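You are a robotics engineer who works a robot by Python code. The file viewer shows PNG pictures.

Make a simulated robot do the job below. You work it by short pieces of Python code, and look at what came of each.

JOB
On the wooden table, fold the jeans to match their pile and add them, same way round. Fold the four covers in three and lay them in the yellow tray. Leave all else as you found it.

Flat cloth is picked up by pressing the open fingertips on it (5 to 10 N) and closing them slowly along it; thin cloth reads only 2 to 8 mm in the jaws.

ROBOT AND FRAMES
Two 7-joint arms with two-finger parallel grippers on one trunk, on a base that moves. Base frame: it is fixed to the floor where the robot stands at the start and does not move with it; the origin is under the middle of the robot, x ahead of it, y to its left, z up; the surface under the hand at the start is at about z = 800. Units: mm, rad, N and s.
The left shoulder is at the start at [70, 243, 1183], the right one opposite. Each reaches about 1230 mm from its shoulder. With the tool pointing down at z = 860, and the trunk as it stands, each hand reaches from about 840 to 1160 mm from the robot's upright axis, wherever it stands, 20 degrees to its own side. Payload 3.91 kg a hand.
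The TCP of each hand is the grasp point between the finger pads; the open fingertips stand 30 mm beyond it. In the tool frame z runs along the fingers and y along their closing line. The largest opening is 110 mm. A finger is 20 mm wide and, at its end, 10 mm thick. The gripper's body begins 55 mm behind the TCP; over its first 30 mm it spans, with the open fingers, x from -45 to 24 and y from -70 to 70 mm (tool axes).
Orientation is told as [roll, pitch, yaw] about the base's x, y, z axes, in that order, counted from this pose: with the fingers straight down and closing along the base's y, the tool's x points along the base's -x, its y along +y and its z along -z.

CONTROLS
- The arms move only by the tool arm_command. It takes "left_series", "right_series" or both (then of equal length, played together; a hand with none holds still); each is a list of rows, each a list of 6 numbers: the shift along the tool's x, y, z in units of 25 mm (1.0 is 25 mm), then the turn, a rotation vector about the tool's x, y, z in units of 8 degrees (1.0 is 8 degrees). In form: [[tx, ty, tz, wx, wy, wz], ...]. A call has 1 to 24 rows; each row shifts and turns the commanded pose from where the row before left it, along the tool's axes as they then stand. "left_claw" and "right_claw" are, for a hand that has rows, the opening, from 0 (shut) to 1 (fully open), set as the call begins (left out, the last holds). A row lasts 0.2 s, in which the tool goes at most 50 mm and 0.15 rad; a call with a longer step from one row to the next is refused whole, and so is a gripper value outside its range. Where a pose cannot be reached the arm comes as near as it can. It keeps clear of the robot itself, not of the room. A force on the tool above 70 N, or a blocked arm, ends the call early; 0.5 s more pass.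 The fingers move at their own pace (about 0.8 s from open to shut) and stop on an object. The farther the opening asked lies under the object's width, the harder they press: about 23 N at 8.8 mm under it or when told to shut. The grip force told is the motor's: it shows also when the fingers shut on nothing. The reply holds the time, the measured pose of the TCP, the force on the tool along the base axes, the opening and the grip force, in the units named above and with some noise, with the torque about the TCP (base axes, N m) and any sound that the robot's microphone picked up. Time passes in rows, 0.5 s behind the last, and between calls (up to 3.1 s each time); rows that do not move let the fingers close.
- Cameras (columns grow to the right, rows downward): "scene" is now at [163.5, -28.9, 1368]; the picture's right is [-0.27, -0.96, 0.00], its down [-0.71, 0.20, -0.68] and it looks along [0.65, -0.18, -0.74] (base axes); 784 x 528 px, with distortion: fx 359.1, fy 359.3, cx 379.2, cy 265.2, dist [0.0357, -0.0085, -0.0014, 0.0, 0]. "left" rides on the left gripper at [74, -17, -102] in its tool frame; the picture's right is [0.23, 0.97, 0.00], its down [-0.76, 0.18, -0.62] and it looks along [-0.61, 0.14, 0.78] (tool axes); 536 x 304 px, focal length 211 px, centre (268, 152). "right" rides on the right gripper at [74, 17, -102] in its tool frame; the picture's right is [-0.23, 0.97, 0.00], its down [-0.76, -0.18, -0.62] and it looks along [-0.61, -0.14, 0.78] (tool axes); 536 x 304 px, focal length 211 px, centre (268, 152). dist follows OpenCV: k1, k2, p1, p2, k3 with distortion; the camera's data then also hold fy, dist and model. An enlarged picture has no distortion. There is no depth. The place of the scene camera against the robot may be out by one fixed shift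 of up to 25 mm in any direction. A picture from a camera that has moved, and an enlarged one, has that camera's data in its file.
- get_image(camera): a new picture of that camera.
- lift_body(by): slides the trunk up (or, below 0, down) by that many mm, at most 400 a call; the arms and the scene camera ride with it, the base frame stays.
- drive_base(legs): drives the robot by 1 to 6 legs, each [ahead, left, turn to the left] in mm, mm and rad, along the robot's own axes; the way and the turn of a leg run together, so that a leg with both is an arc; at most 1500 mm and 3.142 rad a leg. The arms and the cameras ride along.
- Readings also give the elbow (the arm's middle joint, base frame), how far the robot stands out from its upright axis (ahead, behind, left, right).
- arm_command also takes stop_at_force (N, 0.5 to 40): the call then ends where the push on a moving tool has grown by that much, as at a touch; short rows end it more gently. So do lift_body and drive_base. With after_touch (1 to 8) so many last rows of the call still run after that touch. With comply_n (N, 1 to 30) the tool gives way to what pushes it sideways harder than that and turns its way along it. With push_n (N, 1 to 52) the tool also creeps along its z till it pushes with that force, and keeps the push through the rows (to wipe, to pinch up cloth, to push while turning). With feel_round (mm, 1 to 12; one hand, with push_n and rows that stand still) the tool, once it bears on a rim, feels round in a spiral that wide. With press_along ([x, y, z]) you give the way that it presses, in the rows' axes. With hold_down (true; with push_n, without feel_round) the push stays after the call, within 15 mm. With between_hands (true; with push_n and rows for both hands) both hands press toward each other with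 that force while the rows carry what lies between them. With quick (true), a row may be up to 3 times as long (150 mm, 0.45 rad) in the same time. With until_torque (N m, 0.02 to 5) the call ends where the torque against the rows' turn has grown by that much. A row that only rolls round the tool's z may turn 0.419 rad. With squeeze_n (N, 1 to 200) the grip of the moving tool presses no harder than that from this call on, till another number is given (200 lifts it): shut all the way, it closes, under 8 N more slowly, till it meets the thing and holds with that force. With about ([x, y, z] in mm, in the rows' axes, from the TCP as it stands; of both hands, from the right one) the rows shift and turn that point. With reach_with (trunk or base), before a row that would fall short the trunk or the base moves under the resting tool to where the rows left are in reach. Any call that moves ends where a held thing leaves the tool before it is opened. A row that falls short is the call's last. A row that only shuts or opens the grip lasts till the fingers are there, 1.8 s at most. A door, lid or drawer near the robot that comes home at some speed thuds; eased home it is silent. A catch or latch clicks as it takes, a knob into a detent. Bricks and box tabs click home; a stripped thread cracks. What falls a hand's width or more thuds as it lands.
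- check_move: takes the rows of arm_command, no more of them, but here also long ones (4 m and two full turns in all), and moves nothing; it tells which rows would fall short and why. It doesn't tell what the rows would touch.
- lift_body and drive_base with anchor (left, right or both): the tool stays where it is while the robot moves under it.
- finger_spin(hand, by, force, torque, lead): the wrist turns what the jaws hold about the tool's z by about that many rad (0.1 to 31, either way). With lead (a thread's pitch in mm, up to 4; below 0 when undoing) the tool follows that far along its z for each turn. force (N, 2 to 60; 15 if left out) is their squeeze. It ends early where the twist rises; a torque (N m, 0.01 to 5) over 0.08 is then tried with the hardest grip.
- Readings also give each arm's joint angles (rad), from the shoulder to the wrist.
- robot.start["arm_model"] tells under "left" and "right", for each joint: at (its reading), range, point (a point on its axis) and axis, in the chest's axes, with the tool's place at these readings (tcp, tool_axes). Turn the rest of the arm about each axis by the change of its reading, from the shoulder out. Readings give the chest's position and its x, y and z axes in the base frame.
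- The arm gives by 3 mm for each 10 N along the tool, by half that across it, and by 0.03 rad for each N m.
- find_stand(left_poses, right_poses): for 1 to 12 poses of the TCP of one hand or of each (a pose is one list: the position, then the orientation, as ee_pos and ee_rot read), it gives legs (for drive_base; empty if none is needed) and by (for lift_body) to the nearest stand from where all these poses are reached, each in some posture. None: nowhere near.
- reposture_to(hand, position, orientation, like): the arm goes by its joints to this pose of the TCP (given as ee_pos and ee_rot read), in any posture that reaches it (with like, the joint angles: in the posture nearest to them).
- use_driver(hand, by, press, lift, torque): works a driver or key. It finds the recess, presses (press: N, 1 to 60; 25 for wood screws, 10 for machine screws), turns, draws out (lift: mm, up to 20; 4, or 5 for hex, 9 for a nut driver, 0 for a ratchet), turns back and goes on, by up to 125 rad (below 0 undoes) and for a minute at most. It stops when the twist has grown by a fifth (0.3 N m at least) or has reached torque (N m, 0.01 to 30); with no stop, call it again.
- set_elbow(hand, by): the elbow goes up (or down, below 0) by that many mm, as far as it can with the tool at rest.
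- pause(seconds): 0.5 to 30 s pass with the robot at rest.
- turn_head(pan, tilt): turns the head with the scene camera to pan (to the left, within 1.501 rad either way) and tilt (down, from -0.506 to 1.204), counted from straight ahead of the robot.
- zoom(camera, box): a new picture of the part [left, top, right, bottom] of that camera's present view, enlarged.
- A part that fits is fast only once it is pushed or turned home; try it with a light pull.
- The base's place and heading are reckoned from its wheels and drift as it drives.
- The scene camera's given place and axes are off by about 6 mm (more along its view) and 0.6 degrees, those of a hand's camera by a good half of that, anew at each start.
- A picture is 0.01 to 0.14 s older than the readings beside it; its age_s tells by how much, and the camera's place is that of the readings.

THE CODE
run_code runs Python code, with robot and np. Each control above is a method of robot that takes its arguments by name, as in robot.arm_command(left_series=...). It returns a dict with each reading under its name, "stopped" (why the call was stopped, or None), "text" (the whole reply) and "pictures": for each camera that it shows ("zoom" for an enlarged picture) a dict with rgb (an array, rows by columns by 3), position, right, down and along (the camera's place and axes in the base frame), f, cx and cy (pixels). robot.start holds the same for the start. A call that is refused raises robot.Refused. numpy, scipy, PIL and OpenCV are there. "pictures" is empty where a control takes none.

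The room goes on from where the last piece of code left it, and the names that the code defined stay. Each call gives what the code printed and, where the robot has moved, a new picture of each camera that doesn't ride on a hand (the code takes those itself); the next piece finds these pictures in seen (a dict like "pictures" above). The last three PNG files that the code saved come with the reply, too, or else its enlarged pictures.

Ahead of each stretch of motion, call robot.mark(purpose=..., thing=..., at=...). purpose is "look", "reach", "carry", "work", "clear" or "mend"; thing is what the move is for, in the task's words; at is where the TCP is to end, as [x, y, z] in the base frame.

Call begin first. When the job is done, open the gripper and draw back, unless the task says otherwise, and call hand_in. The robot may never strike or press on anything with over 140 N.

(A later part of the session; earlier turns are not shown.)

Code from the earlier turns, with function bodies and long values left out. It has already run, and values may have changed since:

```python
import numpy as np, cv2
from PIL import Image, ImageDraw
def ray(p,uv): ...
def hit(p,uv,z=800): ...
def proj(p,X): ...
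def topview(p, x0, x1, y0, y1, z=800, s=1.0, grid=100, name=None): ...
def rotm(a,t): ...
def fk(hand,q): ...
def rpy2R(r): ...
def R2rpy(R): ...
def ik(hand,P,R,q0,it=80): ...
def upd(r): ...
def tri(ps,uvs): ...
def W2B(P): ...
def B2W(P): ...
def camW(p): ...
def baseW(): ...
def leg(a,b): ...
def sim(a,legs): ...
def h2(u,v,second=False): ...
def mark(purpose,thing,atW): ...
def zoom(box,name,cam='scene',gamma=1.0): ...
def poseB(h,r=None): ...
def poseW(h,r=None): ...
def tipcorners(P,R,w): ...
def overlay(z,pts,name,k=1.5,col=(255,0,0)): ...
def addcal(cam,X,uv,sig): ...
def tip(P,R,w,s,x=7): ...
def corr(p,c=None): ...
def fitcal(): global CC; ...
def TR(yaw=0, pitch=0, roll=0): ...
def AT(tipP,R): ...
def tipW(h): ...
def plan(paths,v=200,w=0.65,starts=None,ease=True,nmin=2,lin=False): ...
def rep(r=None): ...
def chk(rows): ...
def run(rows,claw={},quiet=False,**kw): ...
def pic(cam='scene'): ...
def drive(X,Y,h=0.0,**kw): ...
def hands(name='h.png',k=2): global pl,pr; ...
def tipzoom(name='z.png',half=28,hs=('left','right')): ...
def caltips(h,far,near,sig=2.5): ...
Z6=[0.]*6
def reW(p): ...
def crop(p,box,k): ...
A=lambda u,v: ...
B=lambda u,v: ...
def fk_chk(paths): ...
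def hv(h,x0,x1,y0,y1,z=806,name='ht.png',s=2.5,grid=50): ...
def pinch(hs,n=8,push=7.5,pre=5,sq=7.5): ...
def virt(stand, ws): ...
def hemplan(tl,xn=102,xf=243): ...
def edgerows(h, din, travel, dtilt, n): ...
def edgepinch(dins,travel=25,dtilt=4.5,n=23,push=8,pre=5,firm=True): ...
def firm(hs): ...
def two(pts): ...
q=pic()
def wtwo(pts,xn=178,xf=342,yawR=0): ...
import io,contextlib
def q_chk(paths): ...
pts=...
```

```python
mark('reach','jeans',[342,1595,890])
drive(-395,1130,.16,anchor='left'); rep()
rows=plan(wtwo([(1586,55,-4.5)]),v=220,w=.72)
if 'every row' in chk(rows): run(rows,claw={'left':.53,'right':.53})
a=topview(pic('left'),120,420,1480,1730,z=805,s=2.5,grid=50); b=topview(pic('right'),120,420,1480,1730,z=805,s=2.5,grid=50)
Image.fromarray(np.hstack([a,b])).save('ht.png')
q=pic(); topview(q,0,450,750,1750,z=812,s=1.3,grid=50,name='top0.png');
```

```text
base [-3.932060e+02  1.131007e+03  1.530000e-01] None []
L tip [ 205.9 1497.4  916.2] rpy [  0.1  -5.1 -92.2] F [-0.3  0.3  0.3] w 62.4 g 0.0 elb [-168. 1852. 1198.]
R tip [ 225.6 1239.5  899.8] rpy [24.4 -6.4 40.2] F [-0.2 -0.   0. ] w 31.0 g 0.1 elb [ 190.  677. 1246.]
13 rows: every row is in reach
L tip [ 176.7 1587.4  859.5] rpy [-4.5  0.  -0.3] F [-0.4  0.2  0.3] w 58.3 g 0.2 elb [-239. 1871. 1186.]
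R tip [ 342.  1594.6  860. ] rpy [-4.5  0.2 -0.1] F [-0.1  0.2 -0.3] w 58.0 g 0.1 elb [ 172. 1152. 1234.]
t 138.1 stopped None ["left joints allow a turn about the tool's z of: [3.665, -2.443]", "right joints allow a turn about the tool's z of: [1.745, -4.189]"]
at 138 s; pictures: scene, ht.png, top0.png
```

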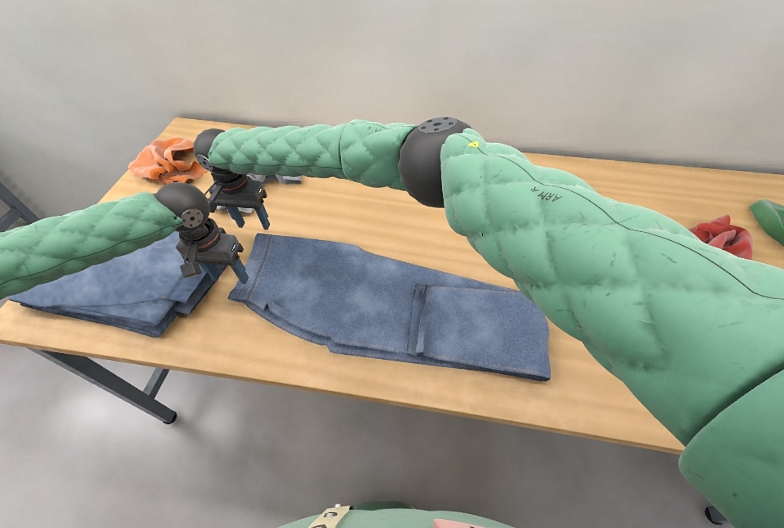

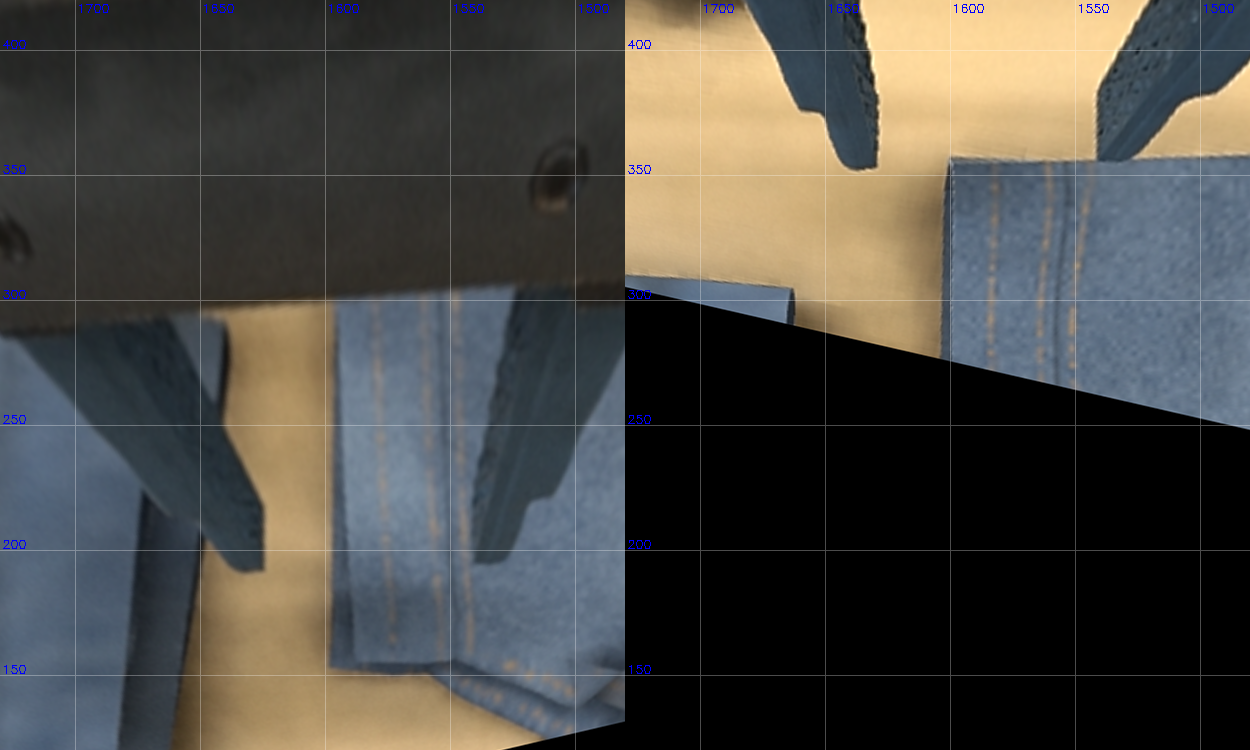

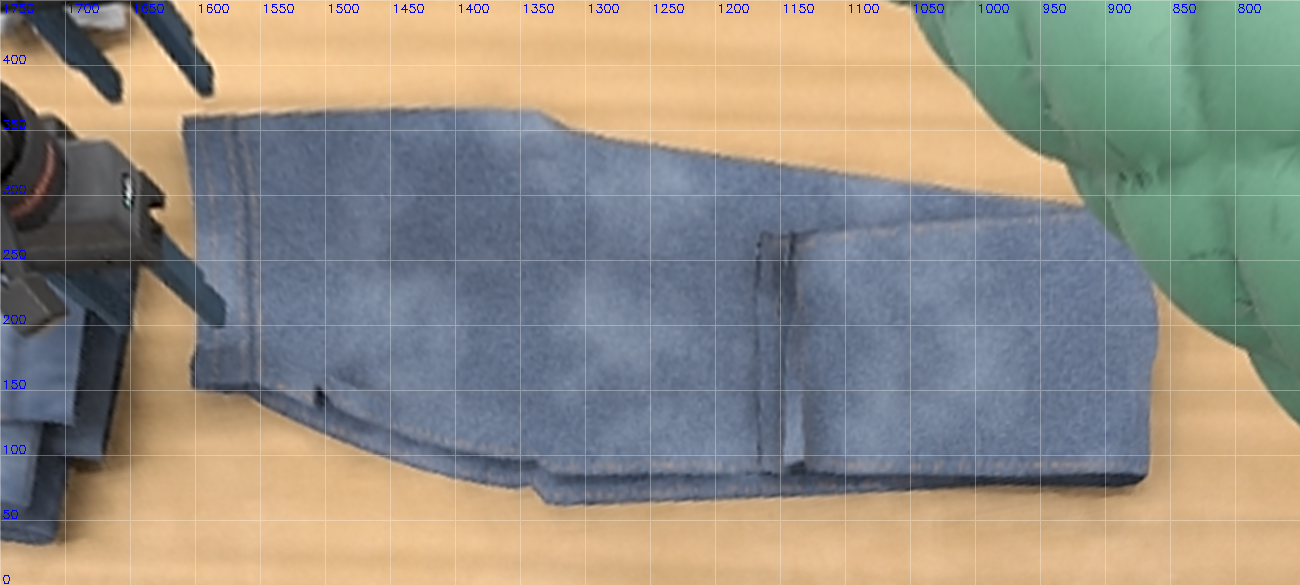

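```python
mark('reach','jeans',[333,1580,838])
run(plan({'left':[AT([175,1572,811],TR(0,0,-4.8))],'right':[AT([333,1578,811],TR(0,0,-4.8))]},v=90),quiet=True)
mark('work','jeans',[333,1558,834])
edgepinch({'left':[0,-1,0],'right':[0,-1,0]},travel=22,n=20,firm=False)
hands()
```

```text
pressed [(array([ 176.5, 1571. ,  804.6]), [-0.6, 2.2, 8.3], [-0.03, -0.2, 0.04]), (array([ 333.6, 1577.2,  804.6]), [0.9, -1.2, 6.4], [-0.03, 0.18, 0.05])]
soft 146.1 [(array([ 177.8, 1549.4,  805.3]), 16.8, 6.4), (array([ 332.1, 1556.6,  806. ]), 21.1, 6.1)]
at 146 s; pictures: scene, h.png
```

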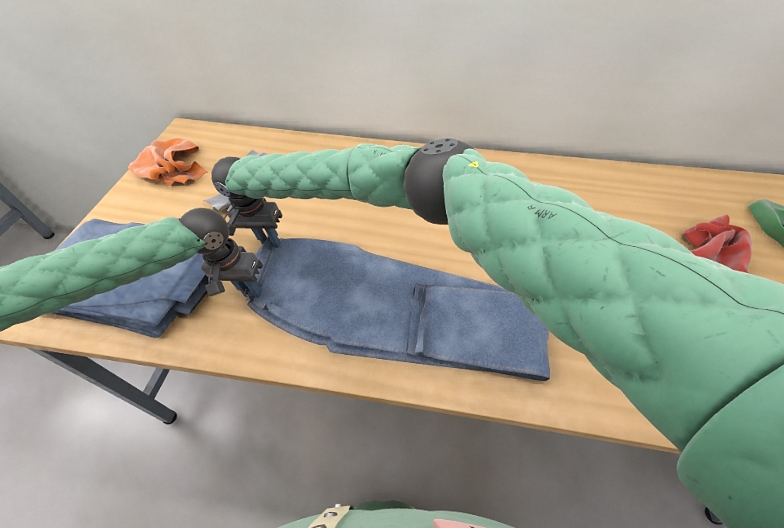

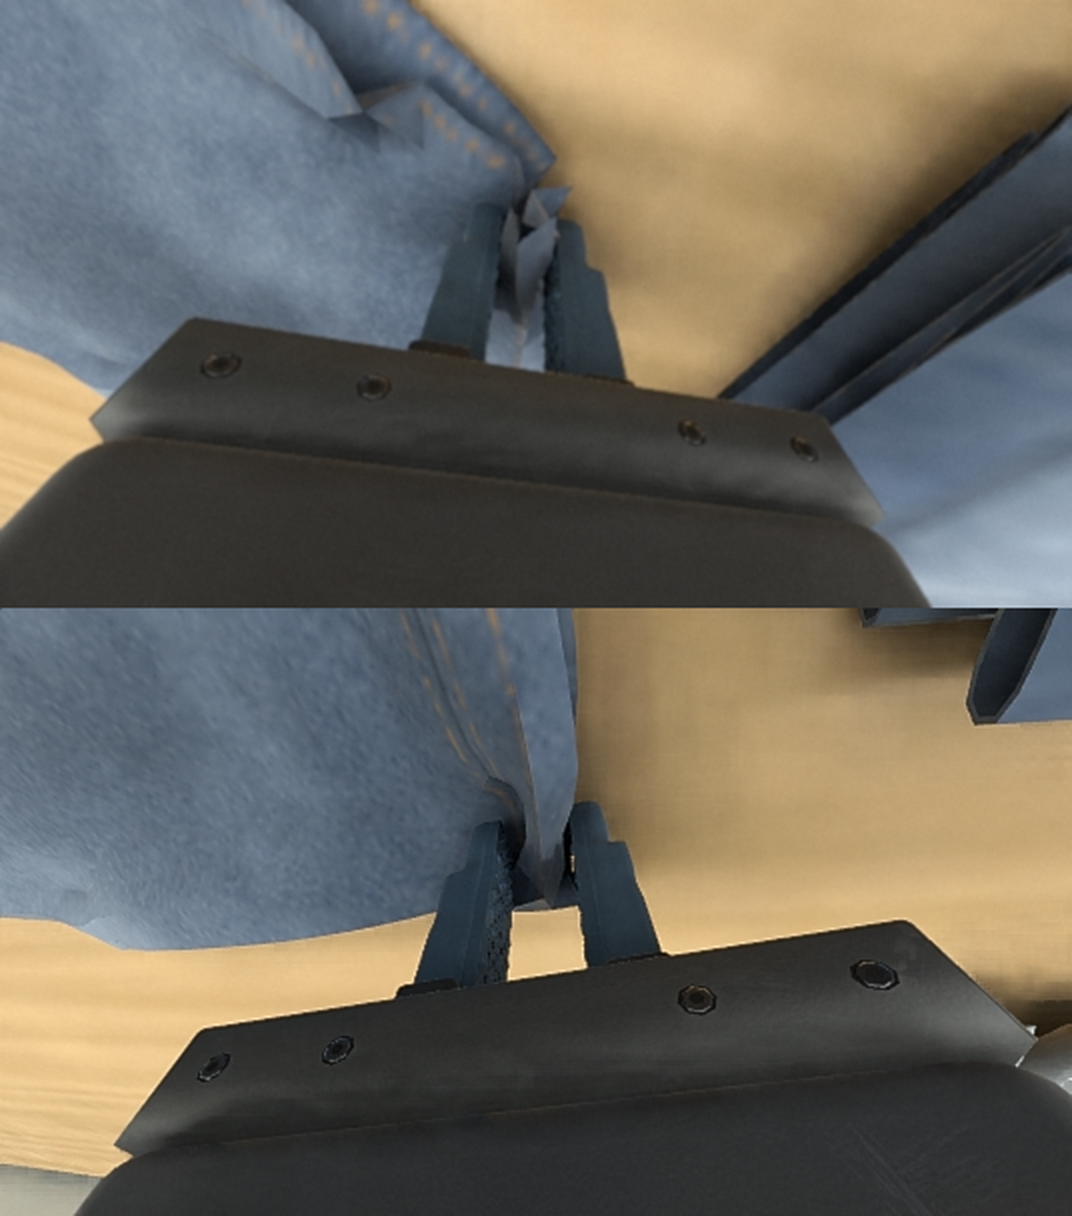

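```python
mark('work','jeans',[333,1450,1030])
run({'left':[Z6]*2,'right':[Z6]*2},claw={'left':0,'right':0},squeeze_n=17)
def wtwo(pts,xn=176,xf=334):
    return {'left':[AT([xn,y,805+h],TR(0,0,t)) for y,h,t in pts],'right':[AT([xf,y+5,805+h],TR(0,0,t)) for y,h,t in pts]}
run(plan(wtwo([(1528,70,-8),(1470,165,-5)]),v=140))
hands()
```

```text
L tip [ 177.9 1549.1  805.9] rpy [-9.7 -0.3  0.6] F [3.5 0.1 8.2] w 12.2 g 11.1 elb [-232. 1853. 1151.]
R tip [ 332.4 1556.1  806.3] rpy [-9.1 -0.1  0.2] F [-2.7  2.1  7.8] w 18.8 g 9.3 elb [ 168. 1142. 1207.]
t 146.7 stopped None ['left_mean force: [0.01, -3.28, 8.38]', 'right_mean force: [2.57, 1.71, 7.42]', "left joints allow a turn about the tool's z of: [3.665, -2.443]", "right joints allow a turn about the tool's z of: [1.745, -4.189]"]
L tip [ 175.4 1469.   965.4] rpy [-4.7  0.2 -0.1] F [ 4.5  0.1 -0.9] w 9.8 g 14.6 elb [-177. 1845. 1173.]
R tip [ 333.1 1474.7  966.1] rpy [-5.4  0.2 -0. ] F [-4.6 -0.2 -0.9] w 9.9 g 12.9 elb [ 240. 1007. 1300.]
t 148.7 stopped None ["left joints allow a turn about the tool's z of: [3.84, -2.269]", "right joints allow a turn about the tool's z of: [1.571, -4.363]"]
at 149 s; pictures: scene, h.png
```

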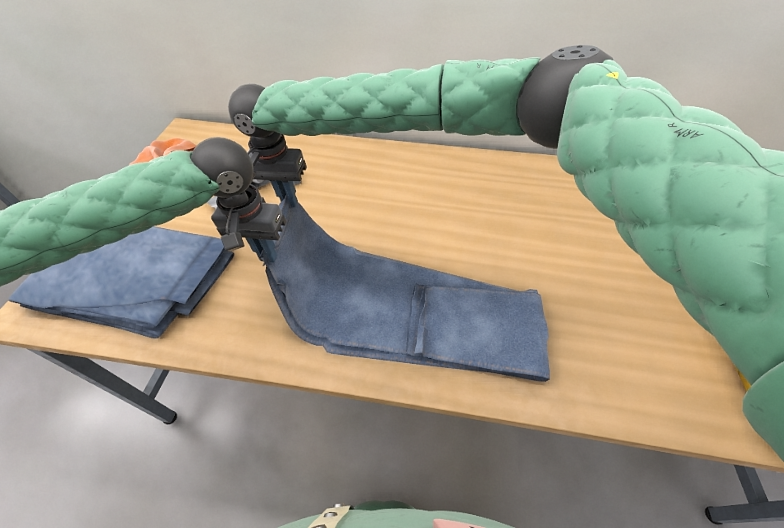

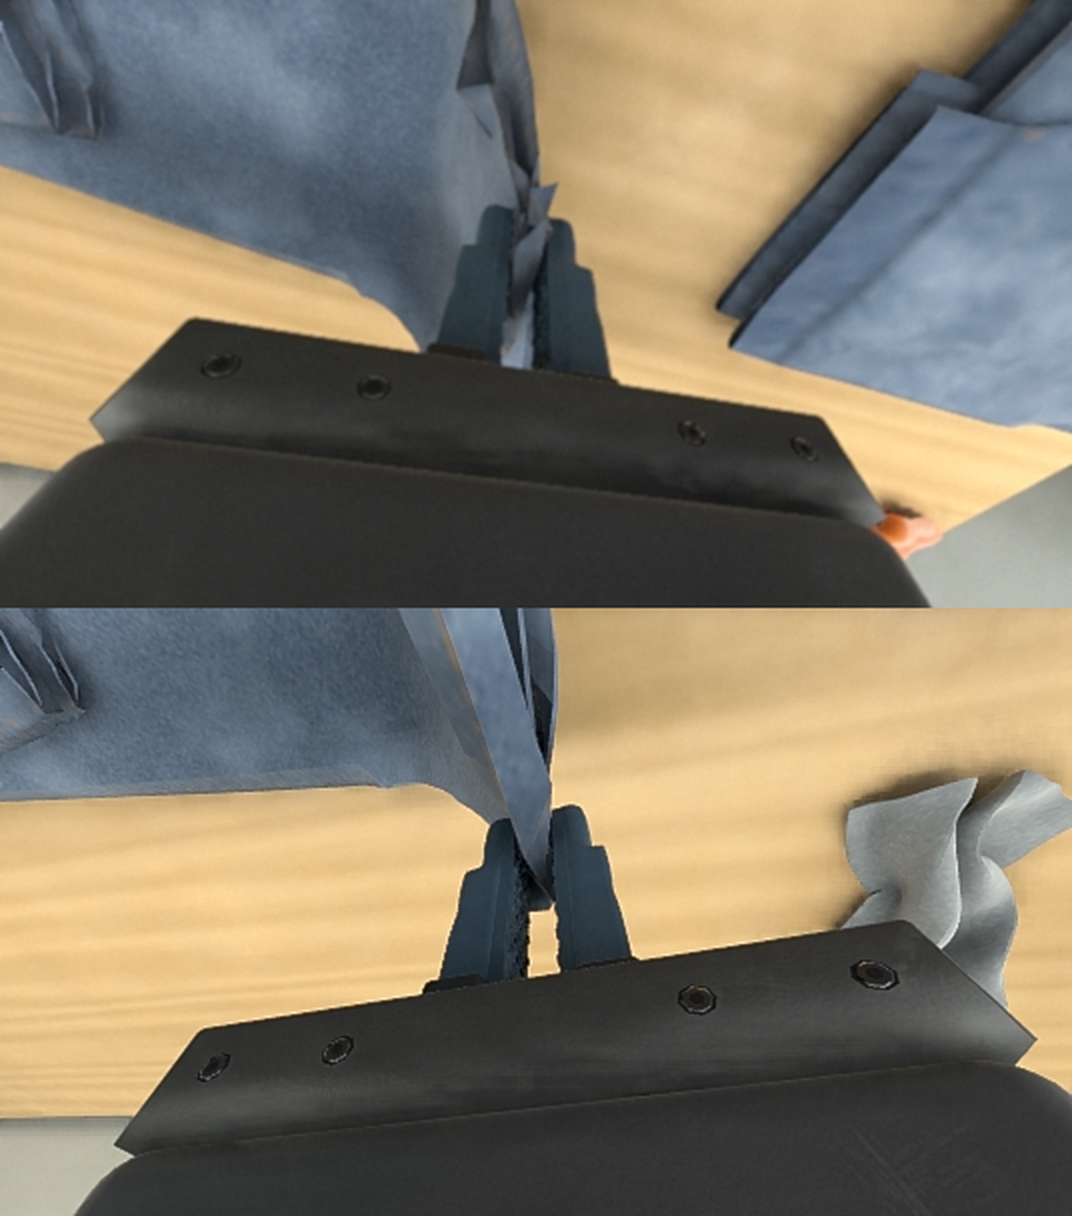

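```python
mark('work','jeans',[319,888,872])
pts=[(1350,258,0,0),(1215,293,10,-3),(1070,232,22,-8),(962,125,34,-12),(905,45,42,-13)]
paths={'left':[AT([177+dx,y,805+h],TR(0,0,t)) for y,h,t,dx in pts],'right':[AT([332.5+dx,y+8,805+h],TR(0,0,t)) for y,h,t,dx in pts]}
rows=plan(paths,v=170)
if 'every row' in chk(rows): run(rows)
q=pic(); topview(q,0,450,750,1750,z=820,s=1.3,grid=50,name='top0.png');
hands()
```

```text
23 rows: every row is in reach
L tip [162.  902.2 849.8] rpy [42.2 -0.1 -0.3] F [ 3.7  1.5 -0.7] w 9.3 g 13.7 elb [ 119. 1234. 1176.]
R tip [318.8 910.6 847. ] rpy [42.1  0.  -0.4] F [-2.6 -0.4  0.7] w 9.6 g 12.8 elb [ -10.  455. 1245.]
t 154.4 stopped None ["left joints allow a turn about the tool's z of: [1.396, -1.396]", "right joints allow a turn about the tool's z of: [3.316, -3.316]"]
at 155 s; pictures: scene, top0.png, h.png
```

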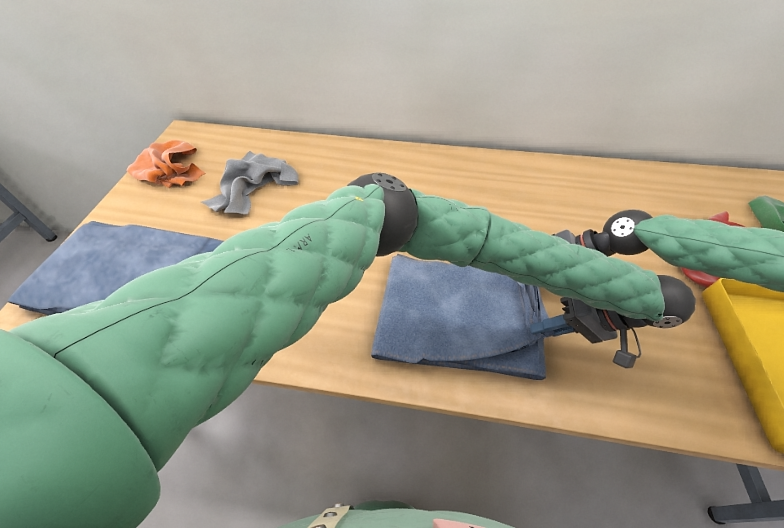

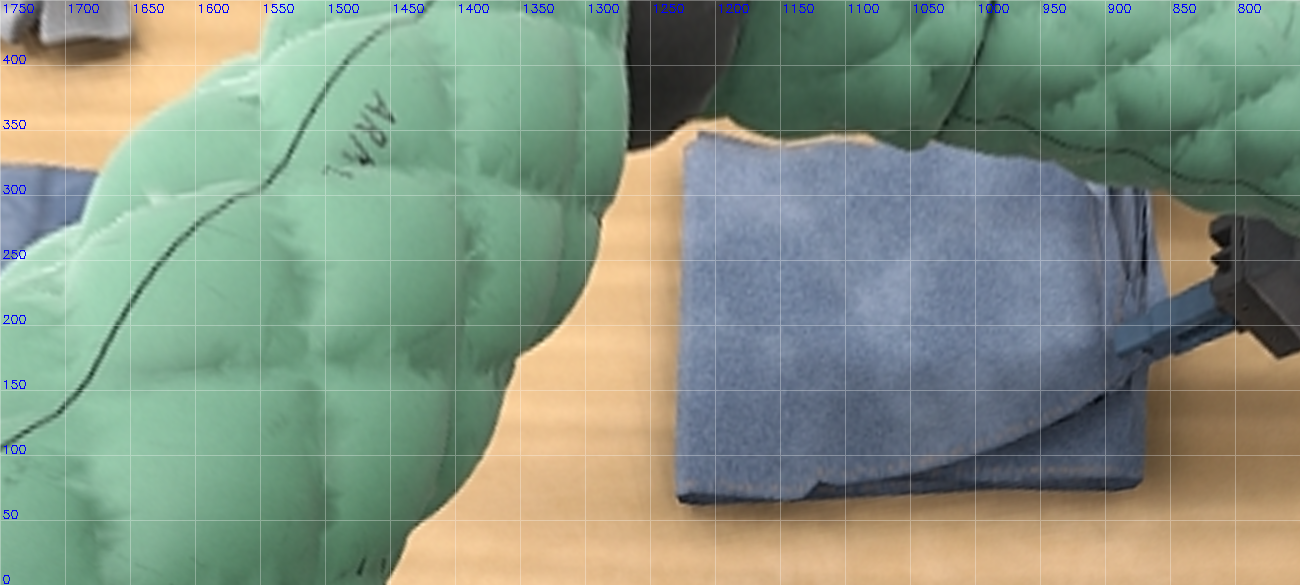

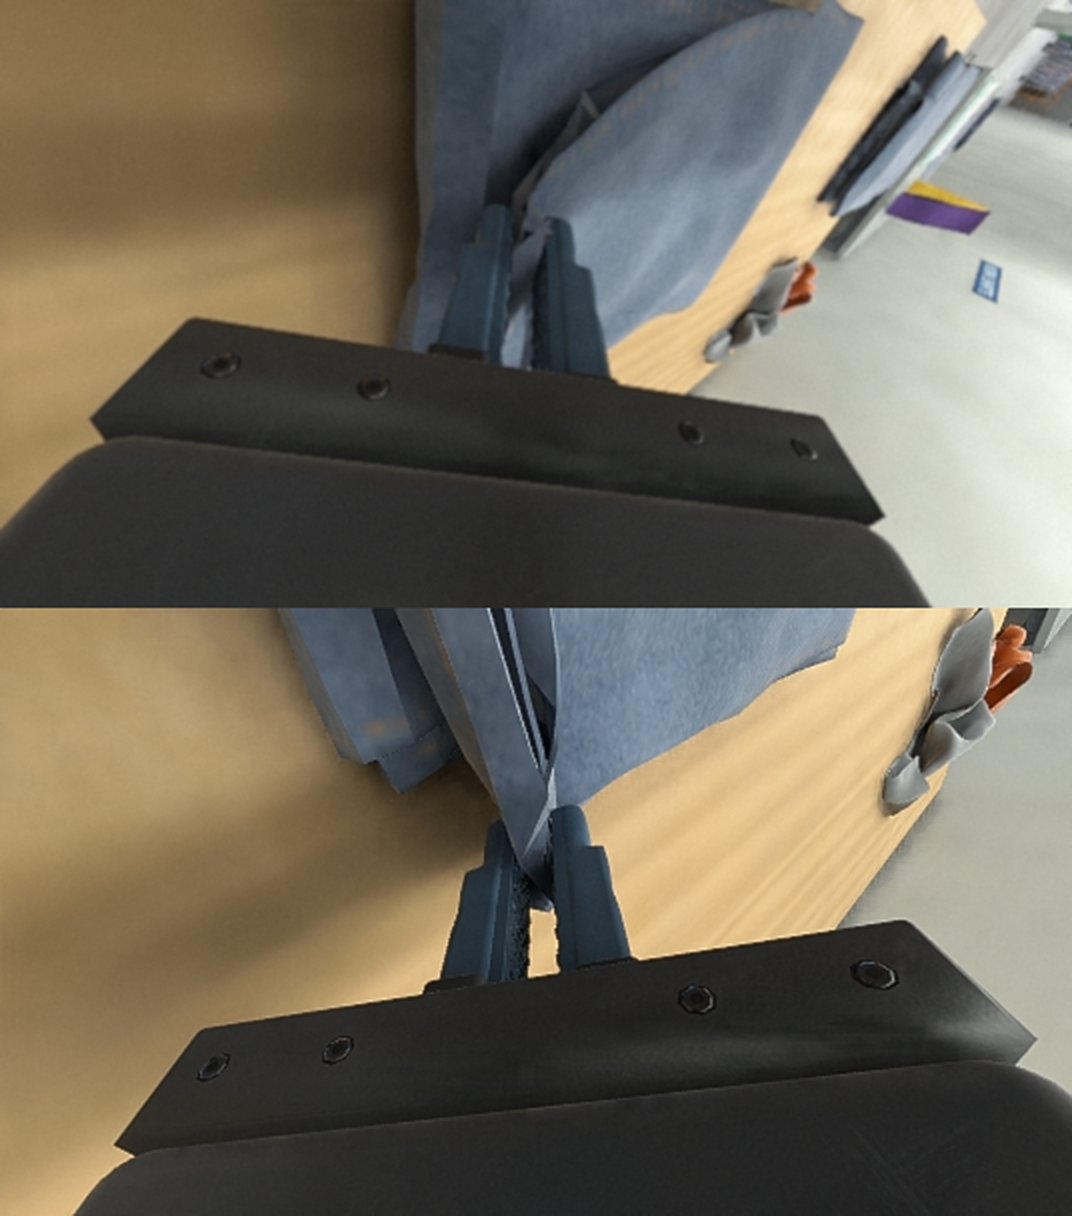

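```python
mark('clear','jeans',[319,820,930])
run({'left':[Z6],'right':[Z6]},claw={'left':.33,'right':.33},quiet=True)
rows=plan({'left':[AT([162,868,866],TR(0,0,42)),AT([160,870,930],TR(0,0,18))],'right':[AT([319,876,864],TR(0,0,42)),AT([330,800,925],TR(0,0,25))]},v=150)
if 'every row' in chk(rows): run(rows)
q=pic(); topview(q,0,450,750,1750,z=820,s=1.3,grid=50,name='top0.png');
hands()
zoom([360,240,570,390],'z.png',gamma=.75);
```

```text
6 rows: left hand would fall short: row 1, 2 (row 1: the arm would meet the robot's body; short by 6.0 mm and 0.0 rad; another posture of the arm reaches the last pose; with reach_with the robot looks for a place from which the rows are in reach)
at 156 s; pictures: scene, top0.png, h.png, z.png
```

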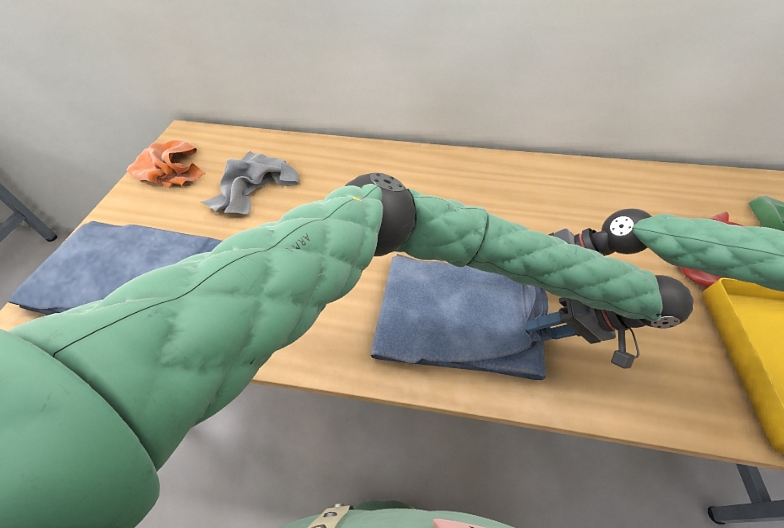

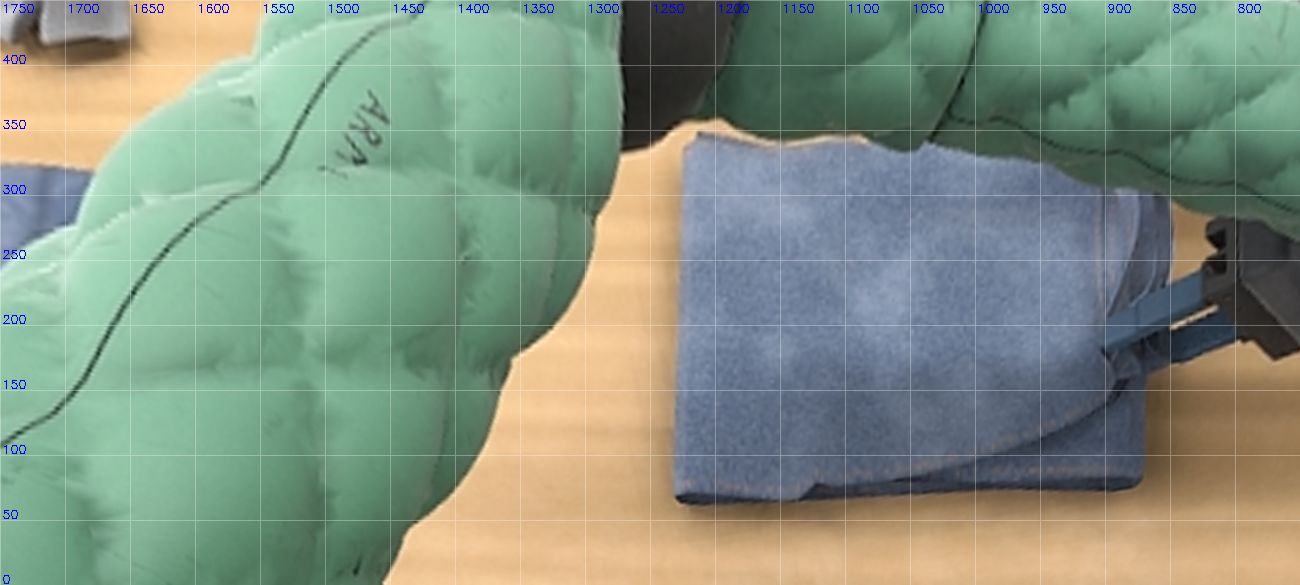

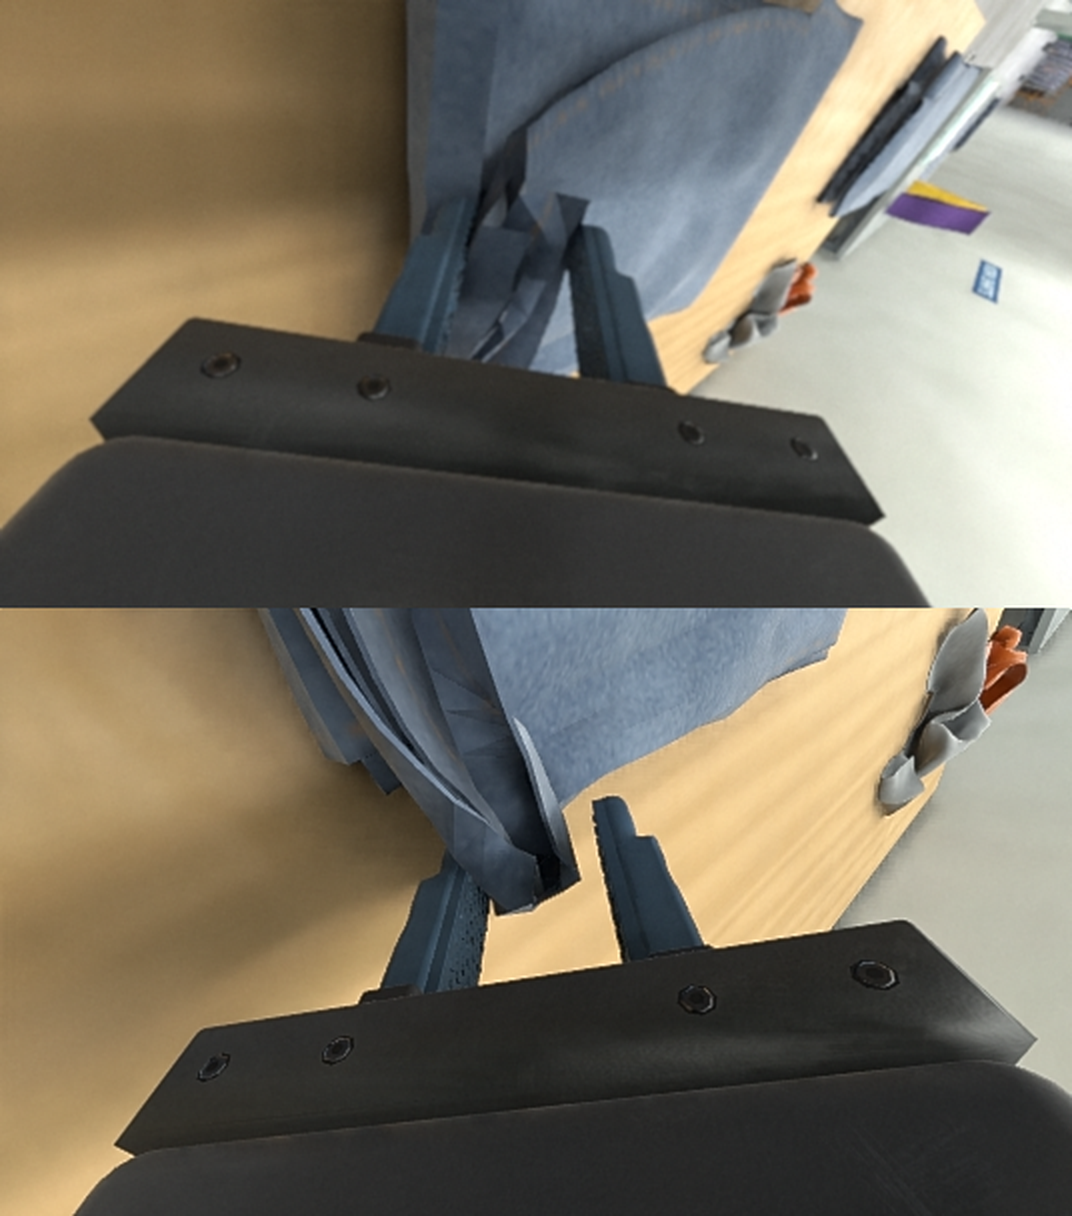

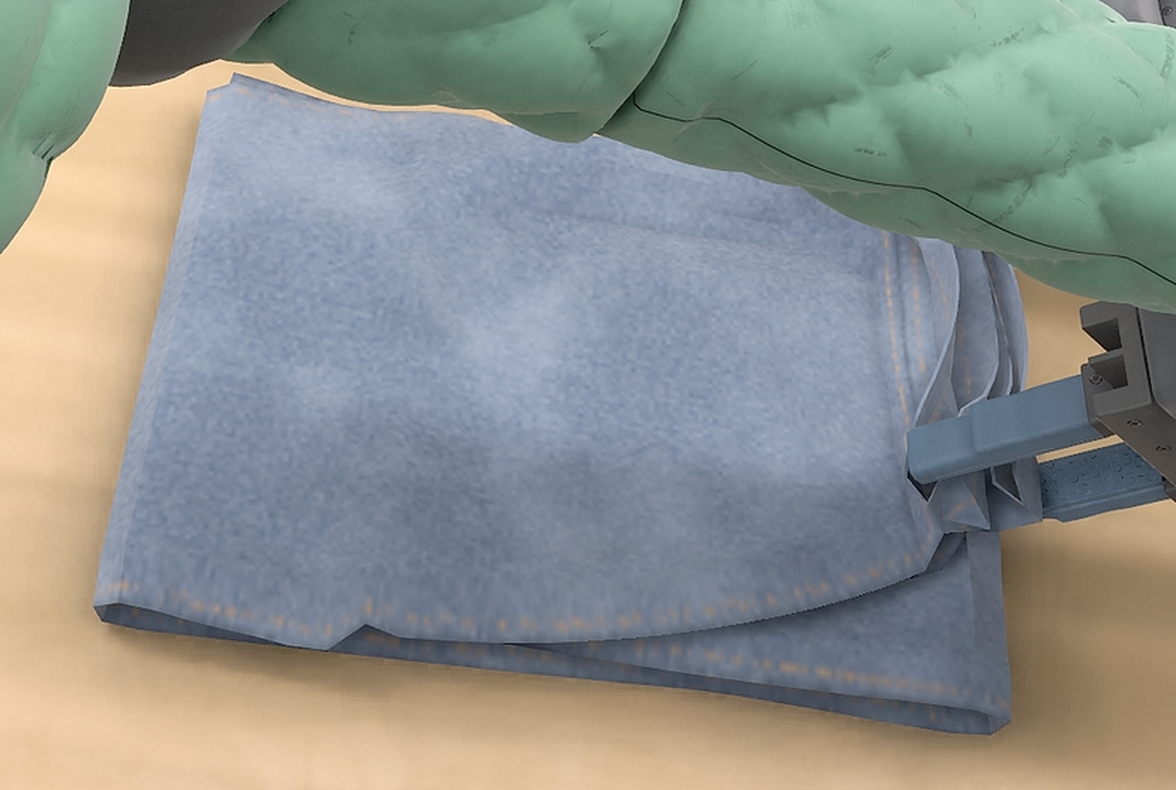

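```python
rows=plan({'left':[AT([163,884,860],TR(0,0,34)),AT([164,862,882],TR(0,0,22)),AT([175,900,950],TR(0,0,5))],'right':[AT([319,888,856],TR(0,0,42)),AT([322,858,875],TR(0,0,38)),AT([345,770,930],TR(0,0,22))]},v=140)
if 'every row' in chk(rows): run(rows)
q=pic(); topview(q,0,450,750,1750,z=820,s=1.3,grid=50,name='top0.png');
hands()
zoom([360,240,570,390],'z.png',gamma=.75);
```

```text
8 rows: every row is in reach
L tip [175.4 900.  950.4] rpy [4.7 0.2 0.1] F [-0.2 -0.1  0.4] w 36.3 g 0.1 elb [ 154. 1387. 1211.]
R tip [345.2 768.8 929.8] rpy [22.  -0.1 -0.1] F [-0.5  0.1  0.1] w 36.6 g 0.2 elb [ -49.  419. 1315.]
t 158.5 stopped None ["left joints allow a turn about the tool's z of: [4.538, -1.571]", "right joints allow a turn about the tool's z of: [2.443, -3.491]"]
at 159 s; pictures: scene, top0.png, h.png, z.png
```

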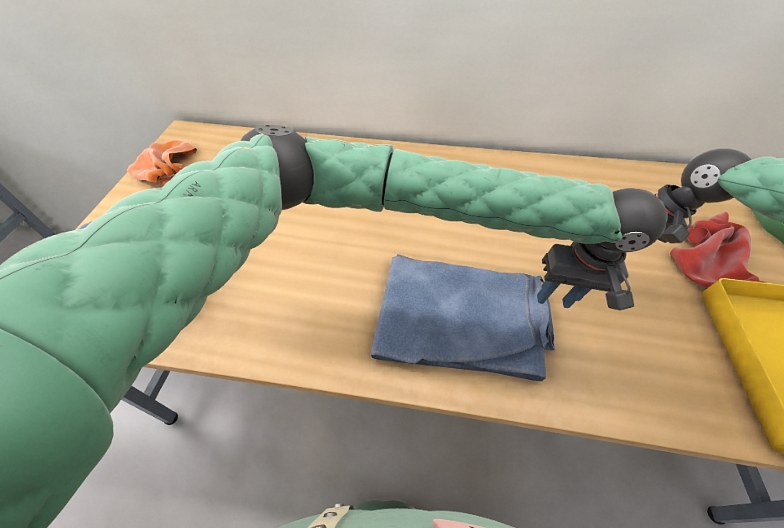

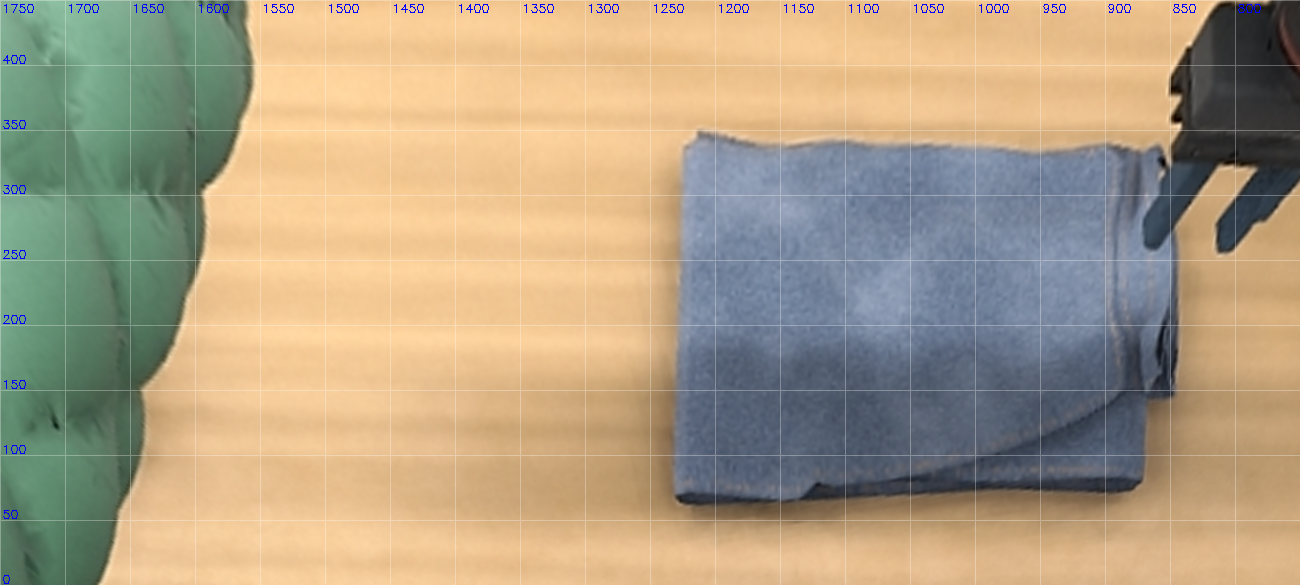

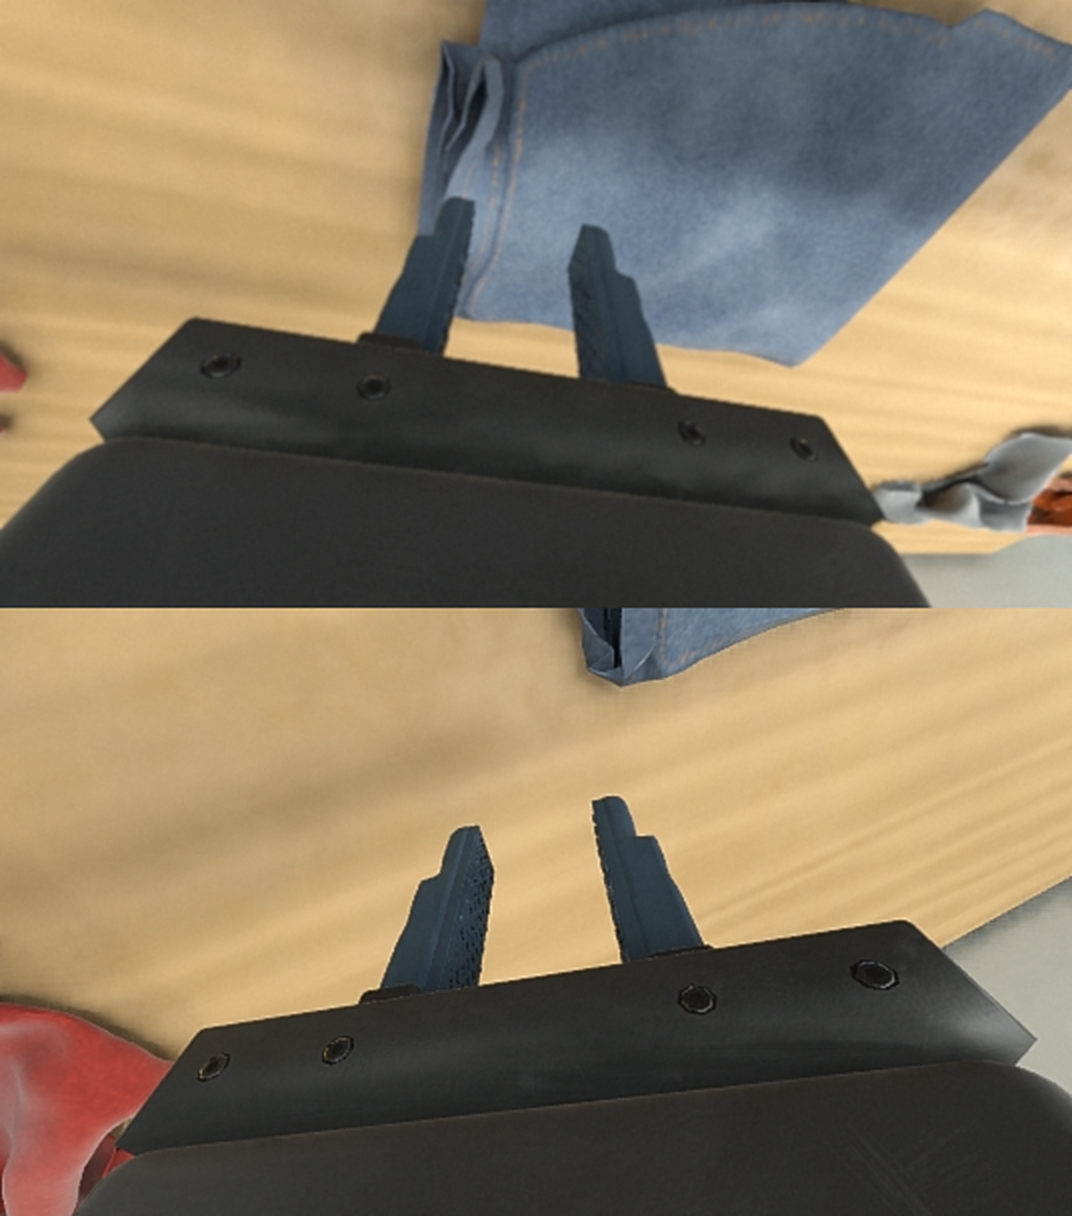

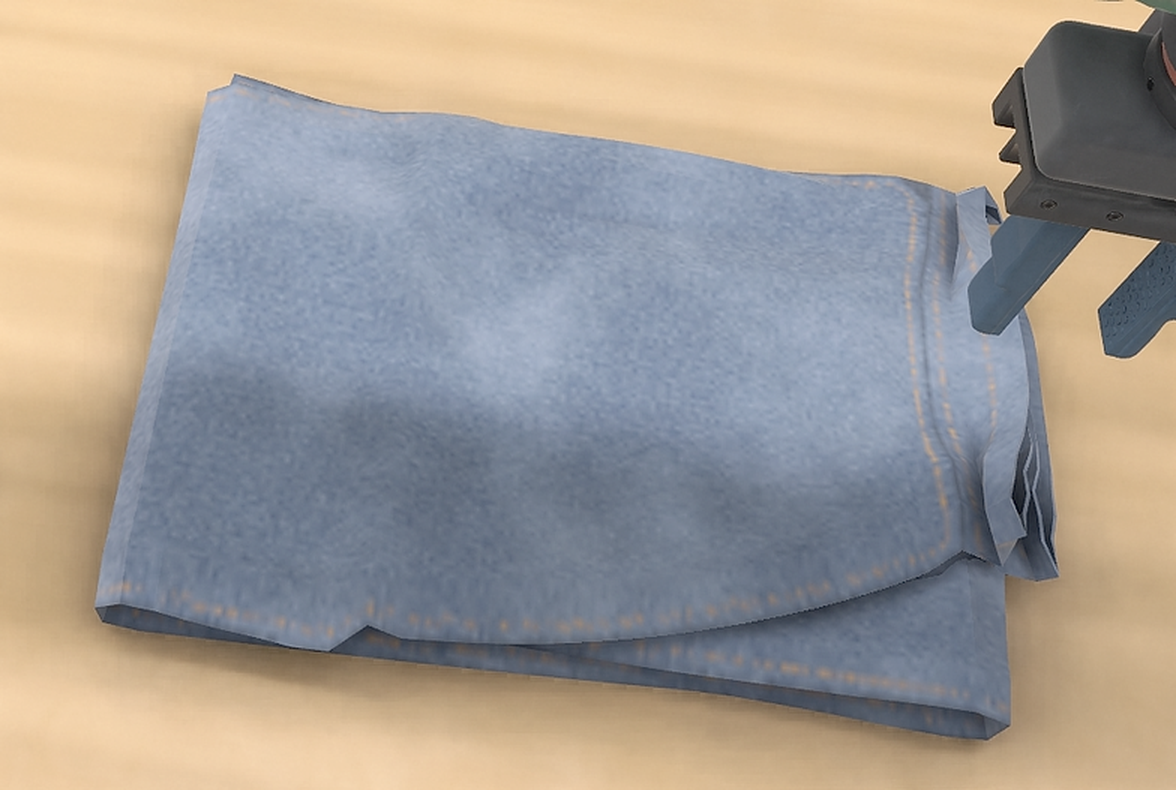

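```python
mark('reach','jeans',[200,1218,905])
rows=plan({'left':[AT([200,1212,880],TR(0,0,-9))],'right':[AT([215,878,880],TR(0,0,12))]},v=200)
if 'every row' in chk(rows): run(rows,claw={'left':.58,'right':.67})
a=topview(pic('left'),70,370,1090,1340,z=815,s=2.5,grid=50); b=topview(pic('right'),70,370,750,1000,z=825,s=2.5,grid=50)
Image.fromarray(np.hstack([a,b])).save('ht.png')
hands()
q=pic(); print(hit(q,[[171,420],[30,350]],0).round())
```

```text
10 rows: every row is in reach
L tip [ 199.9 1212.1  880.6] rpy [-8.9 -0.1 -0.1] F [-0.1  0.1  0.1] w 63.3 g 0.1 elb [  26. 1712. 1195.]
R tip [214.2 878.4 879.5] rpy [12.1  0.1 -0. ] F [0.  0.3 0. ] w 73.6 g 0.1 elb [ -29.  433. 1289.]
t 161.0 stopped None ["left joints allow a turn about the tool's z of: [4.363, -2.269]", "right joints allow a turn about the tool's z of: [1.92, -4.014]"]
[[  -7. 2060.    0.]
 [ 171. 2829.    0.]]
at 161 s; pictures: scene, ht.png, h.png
```

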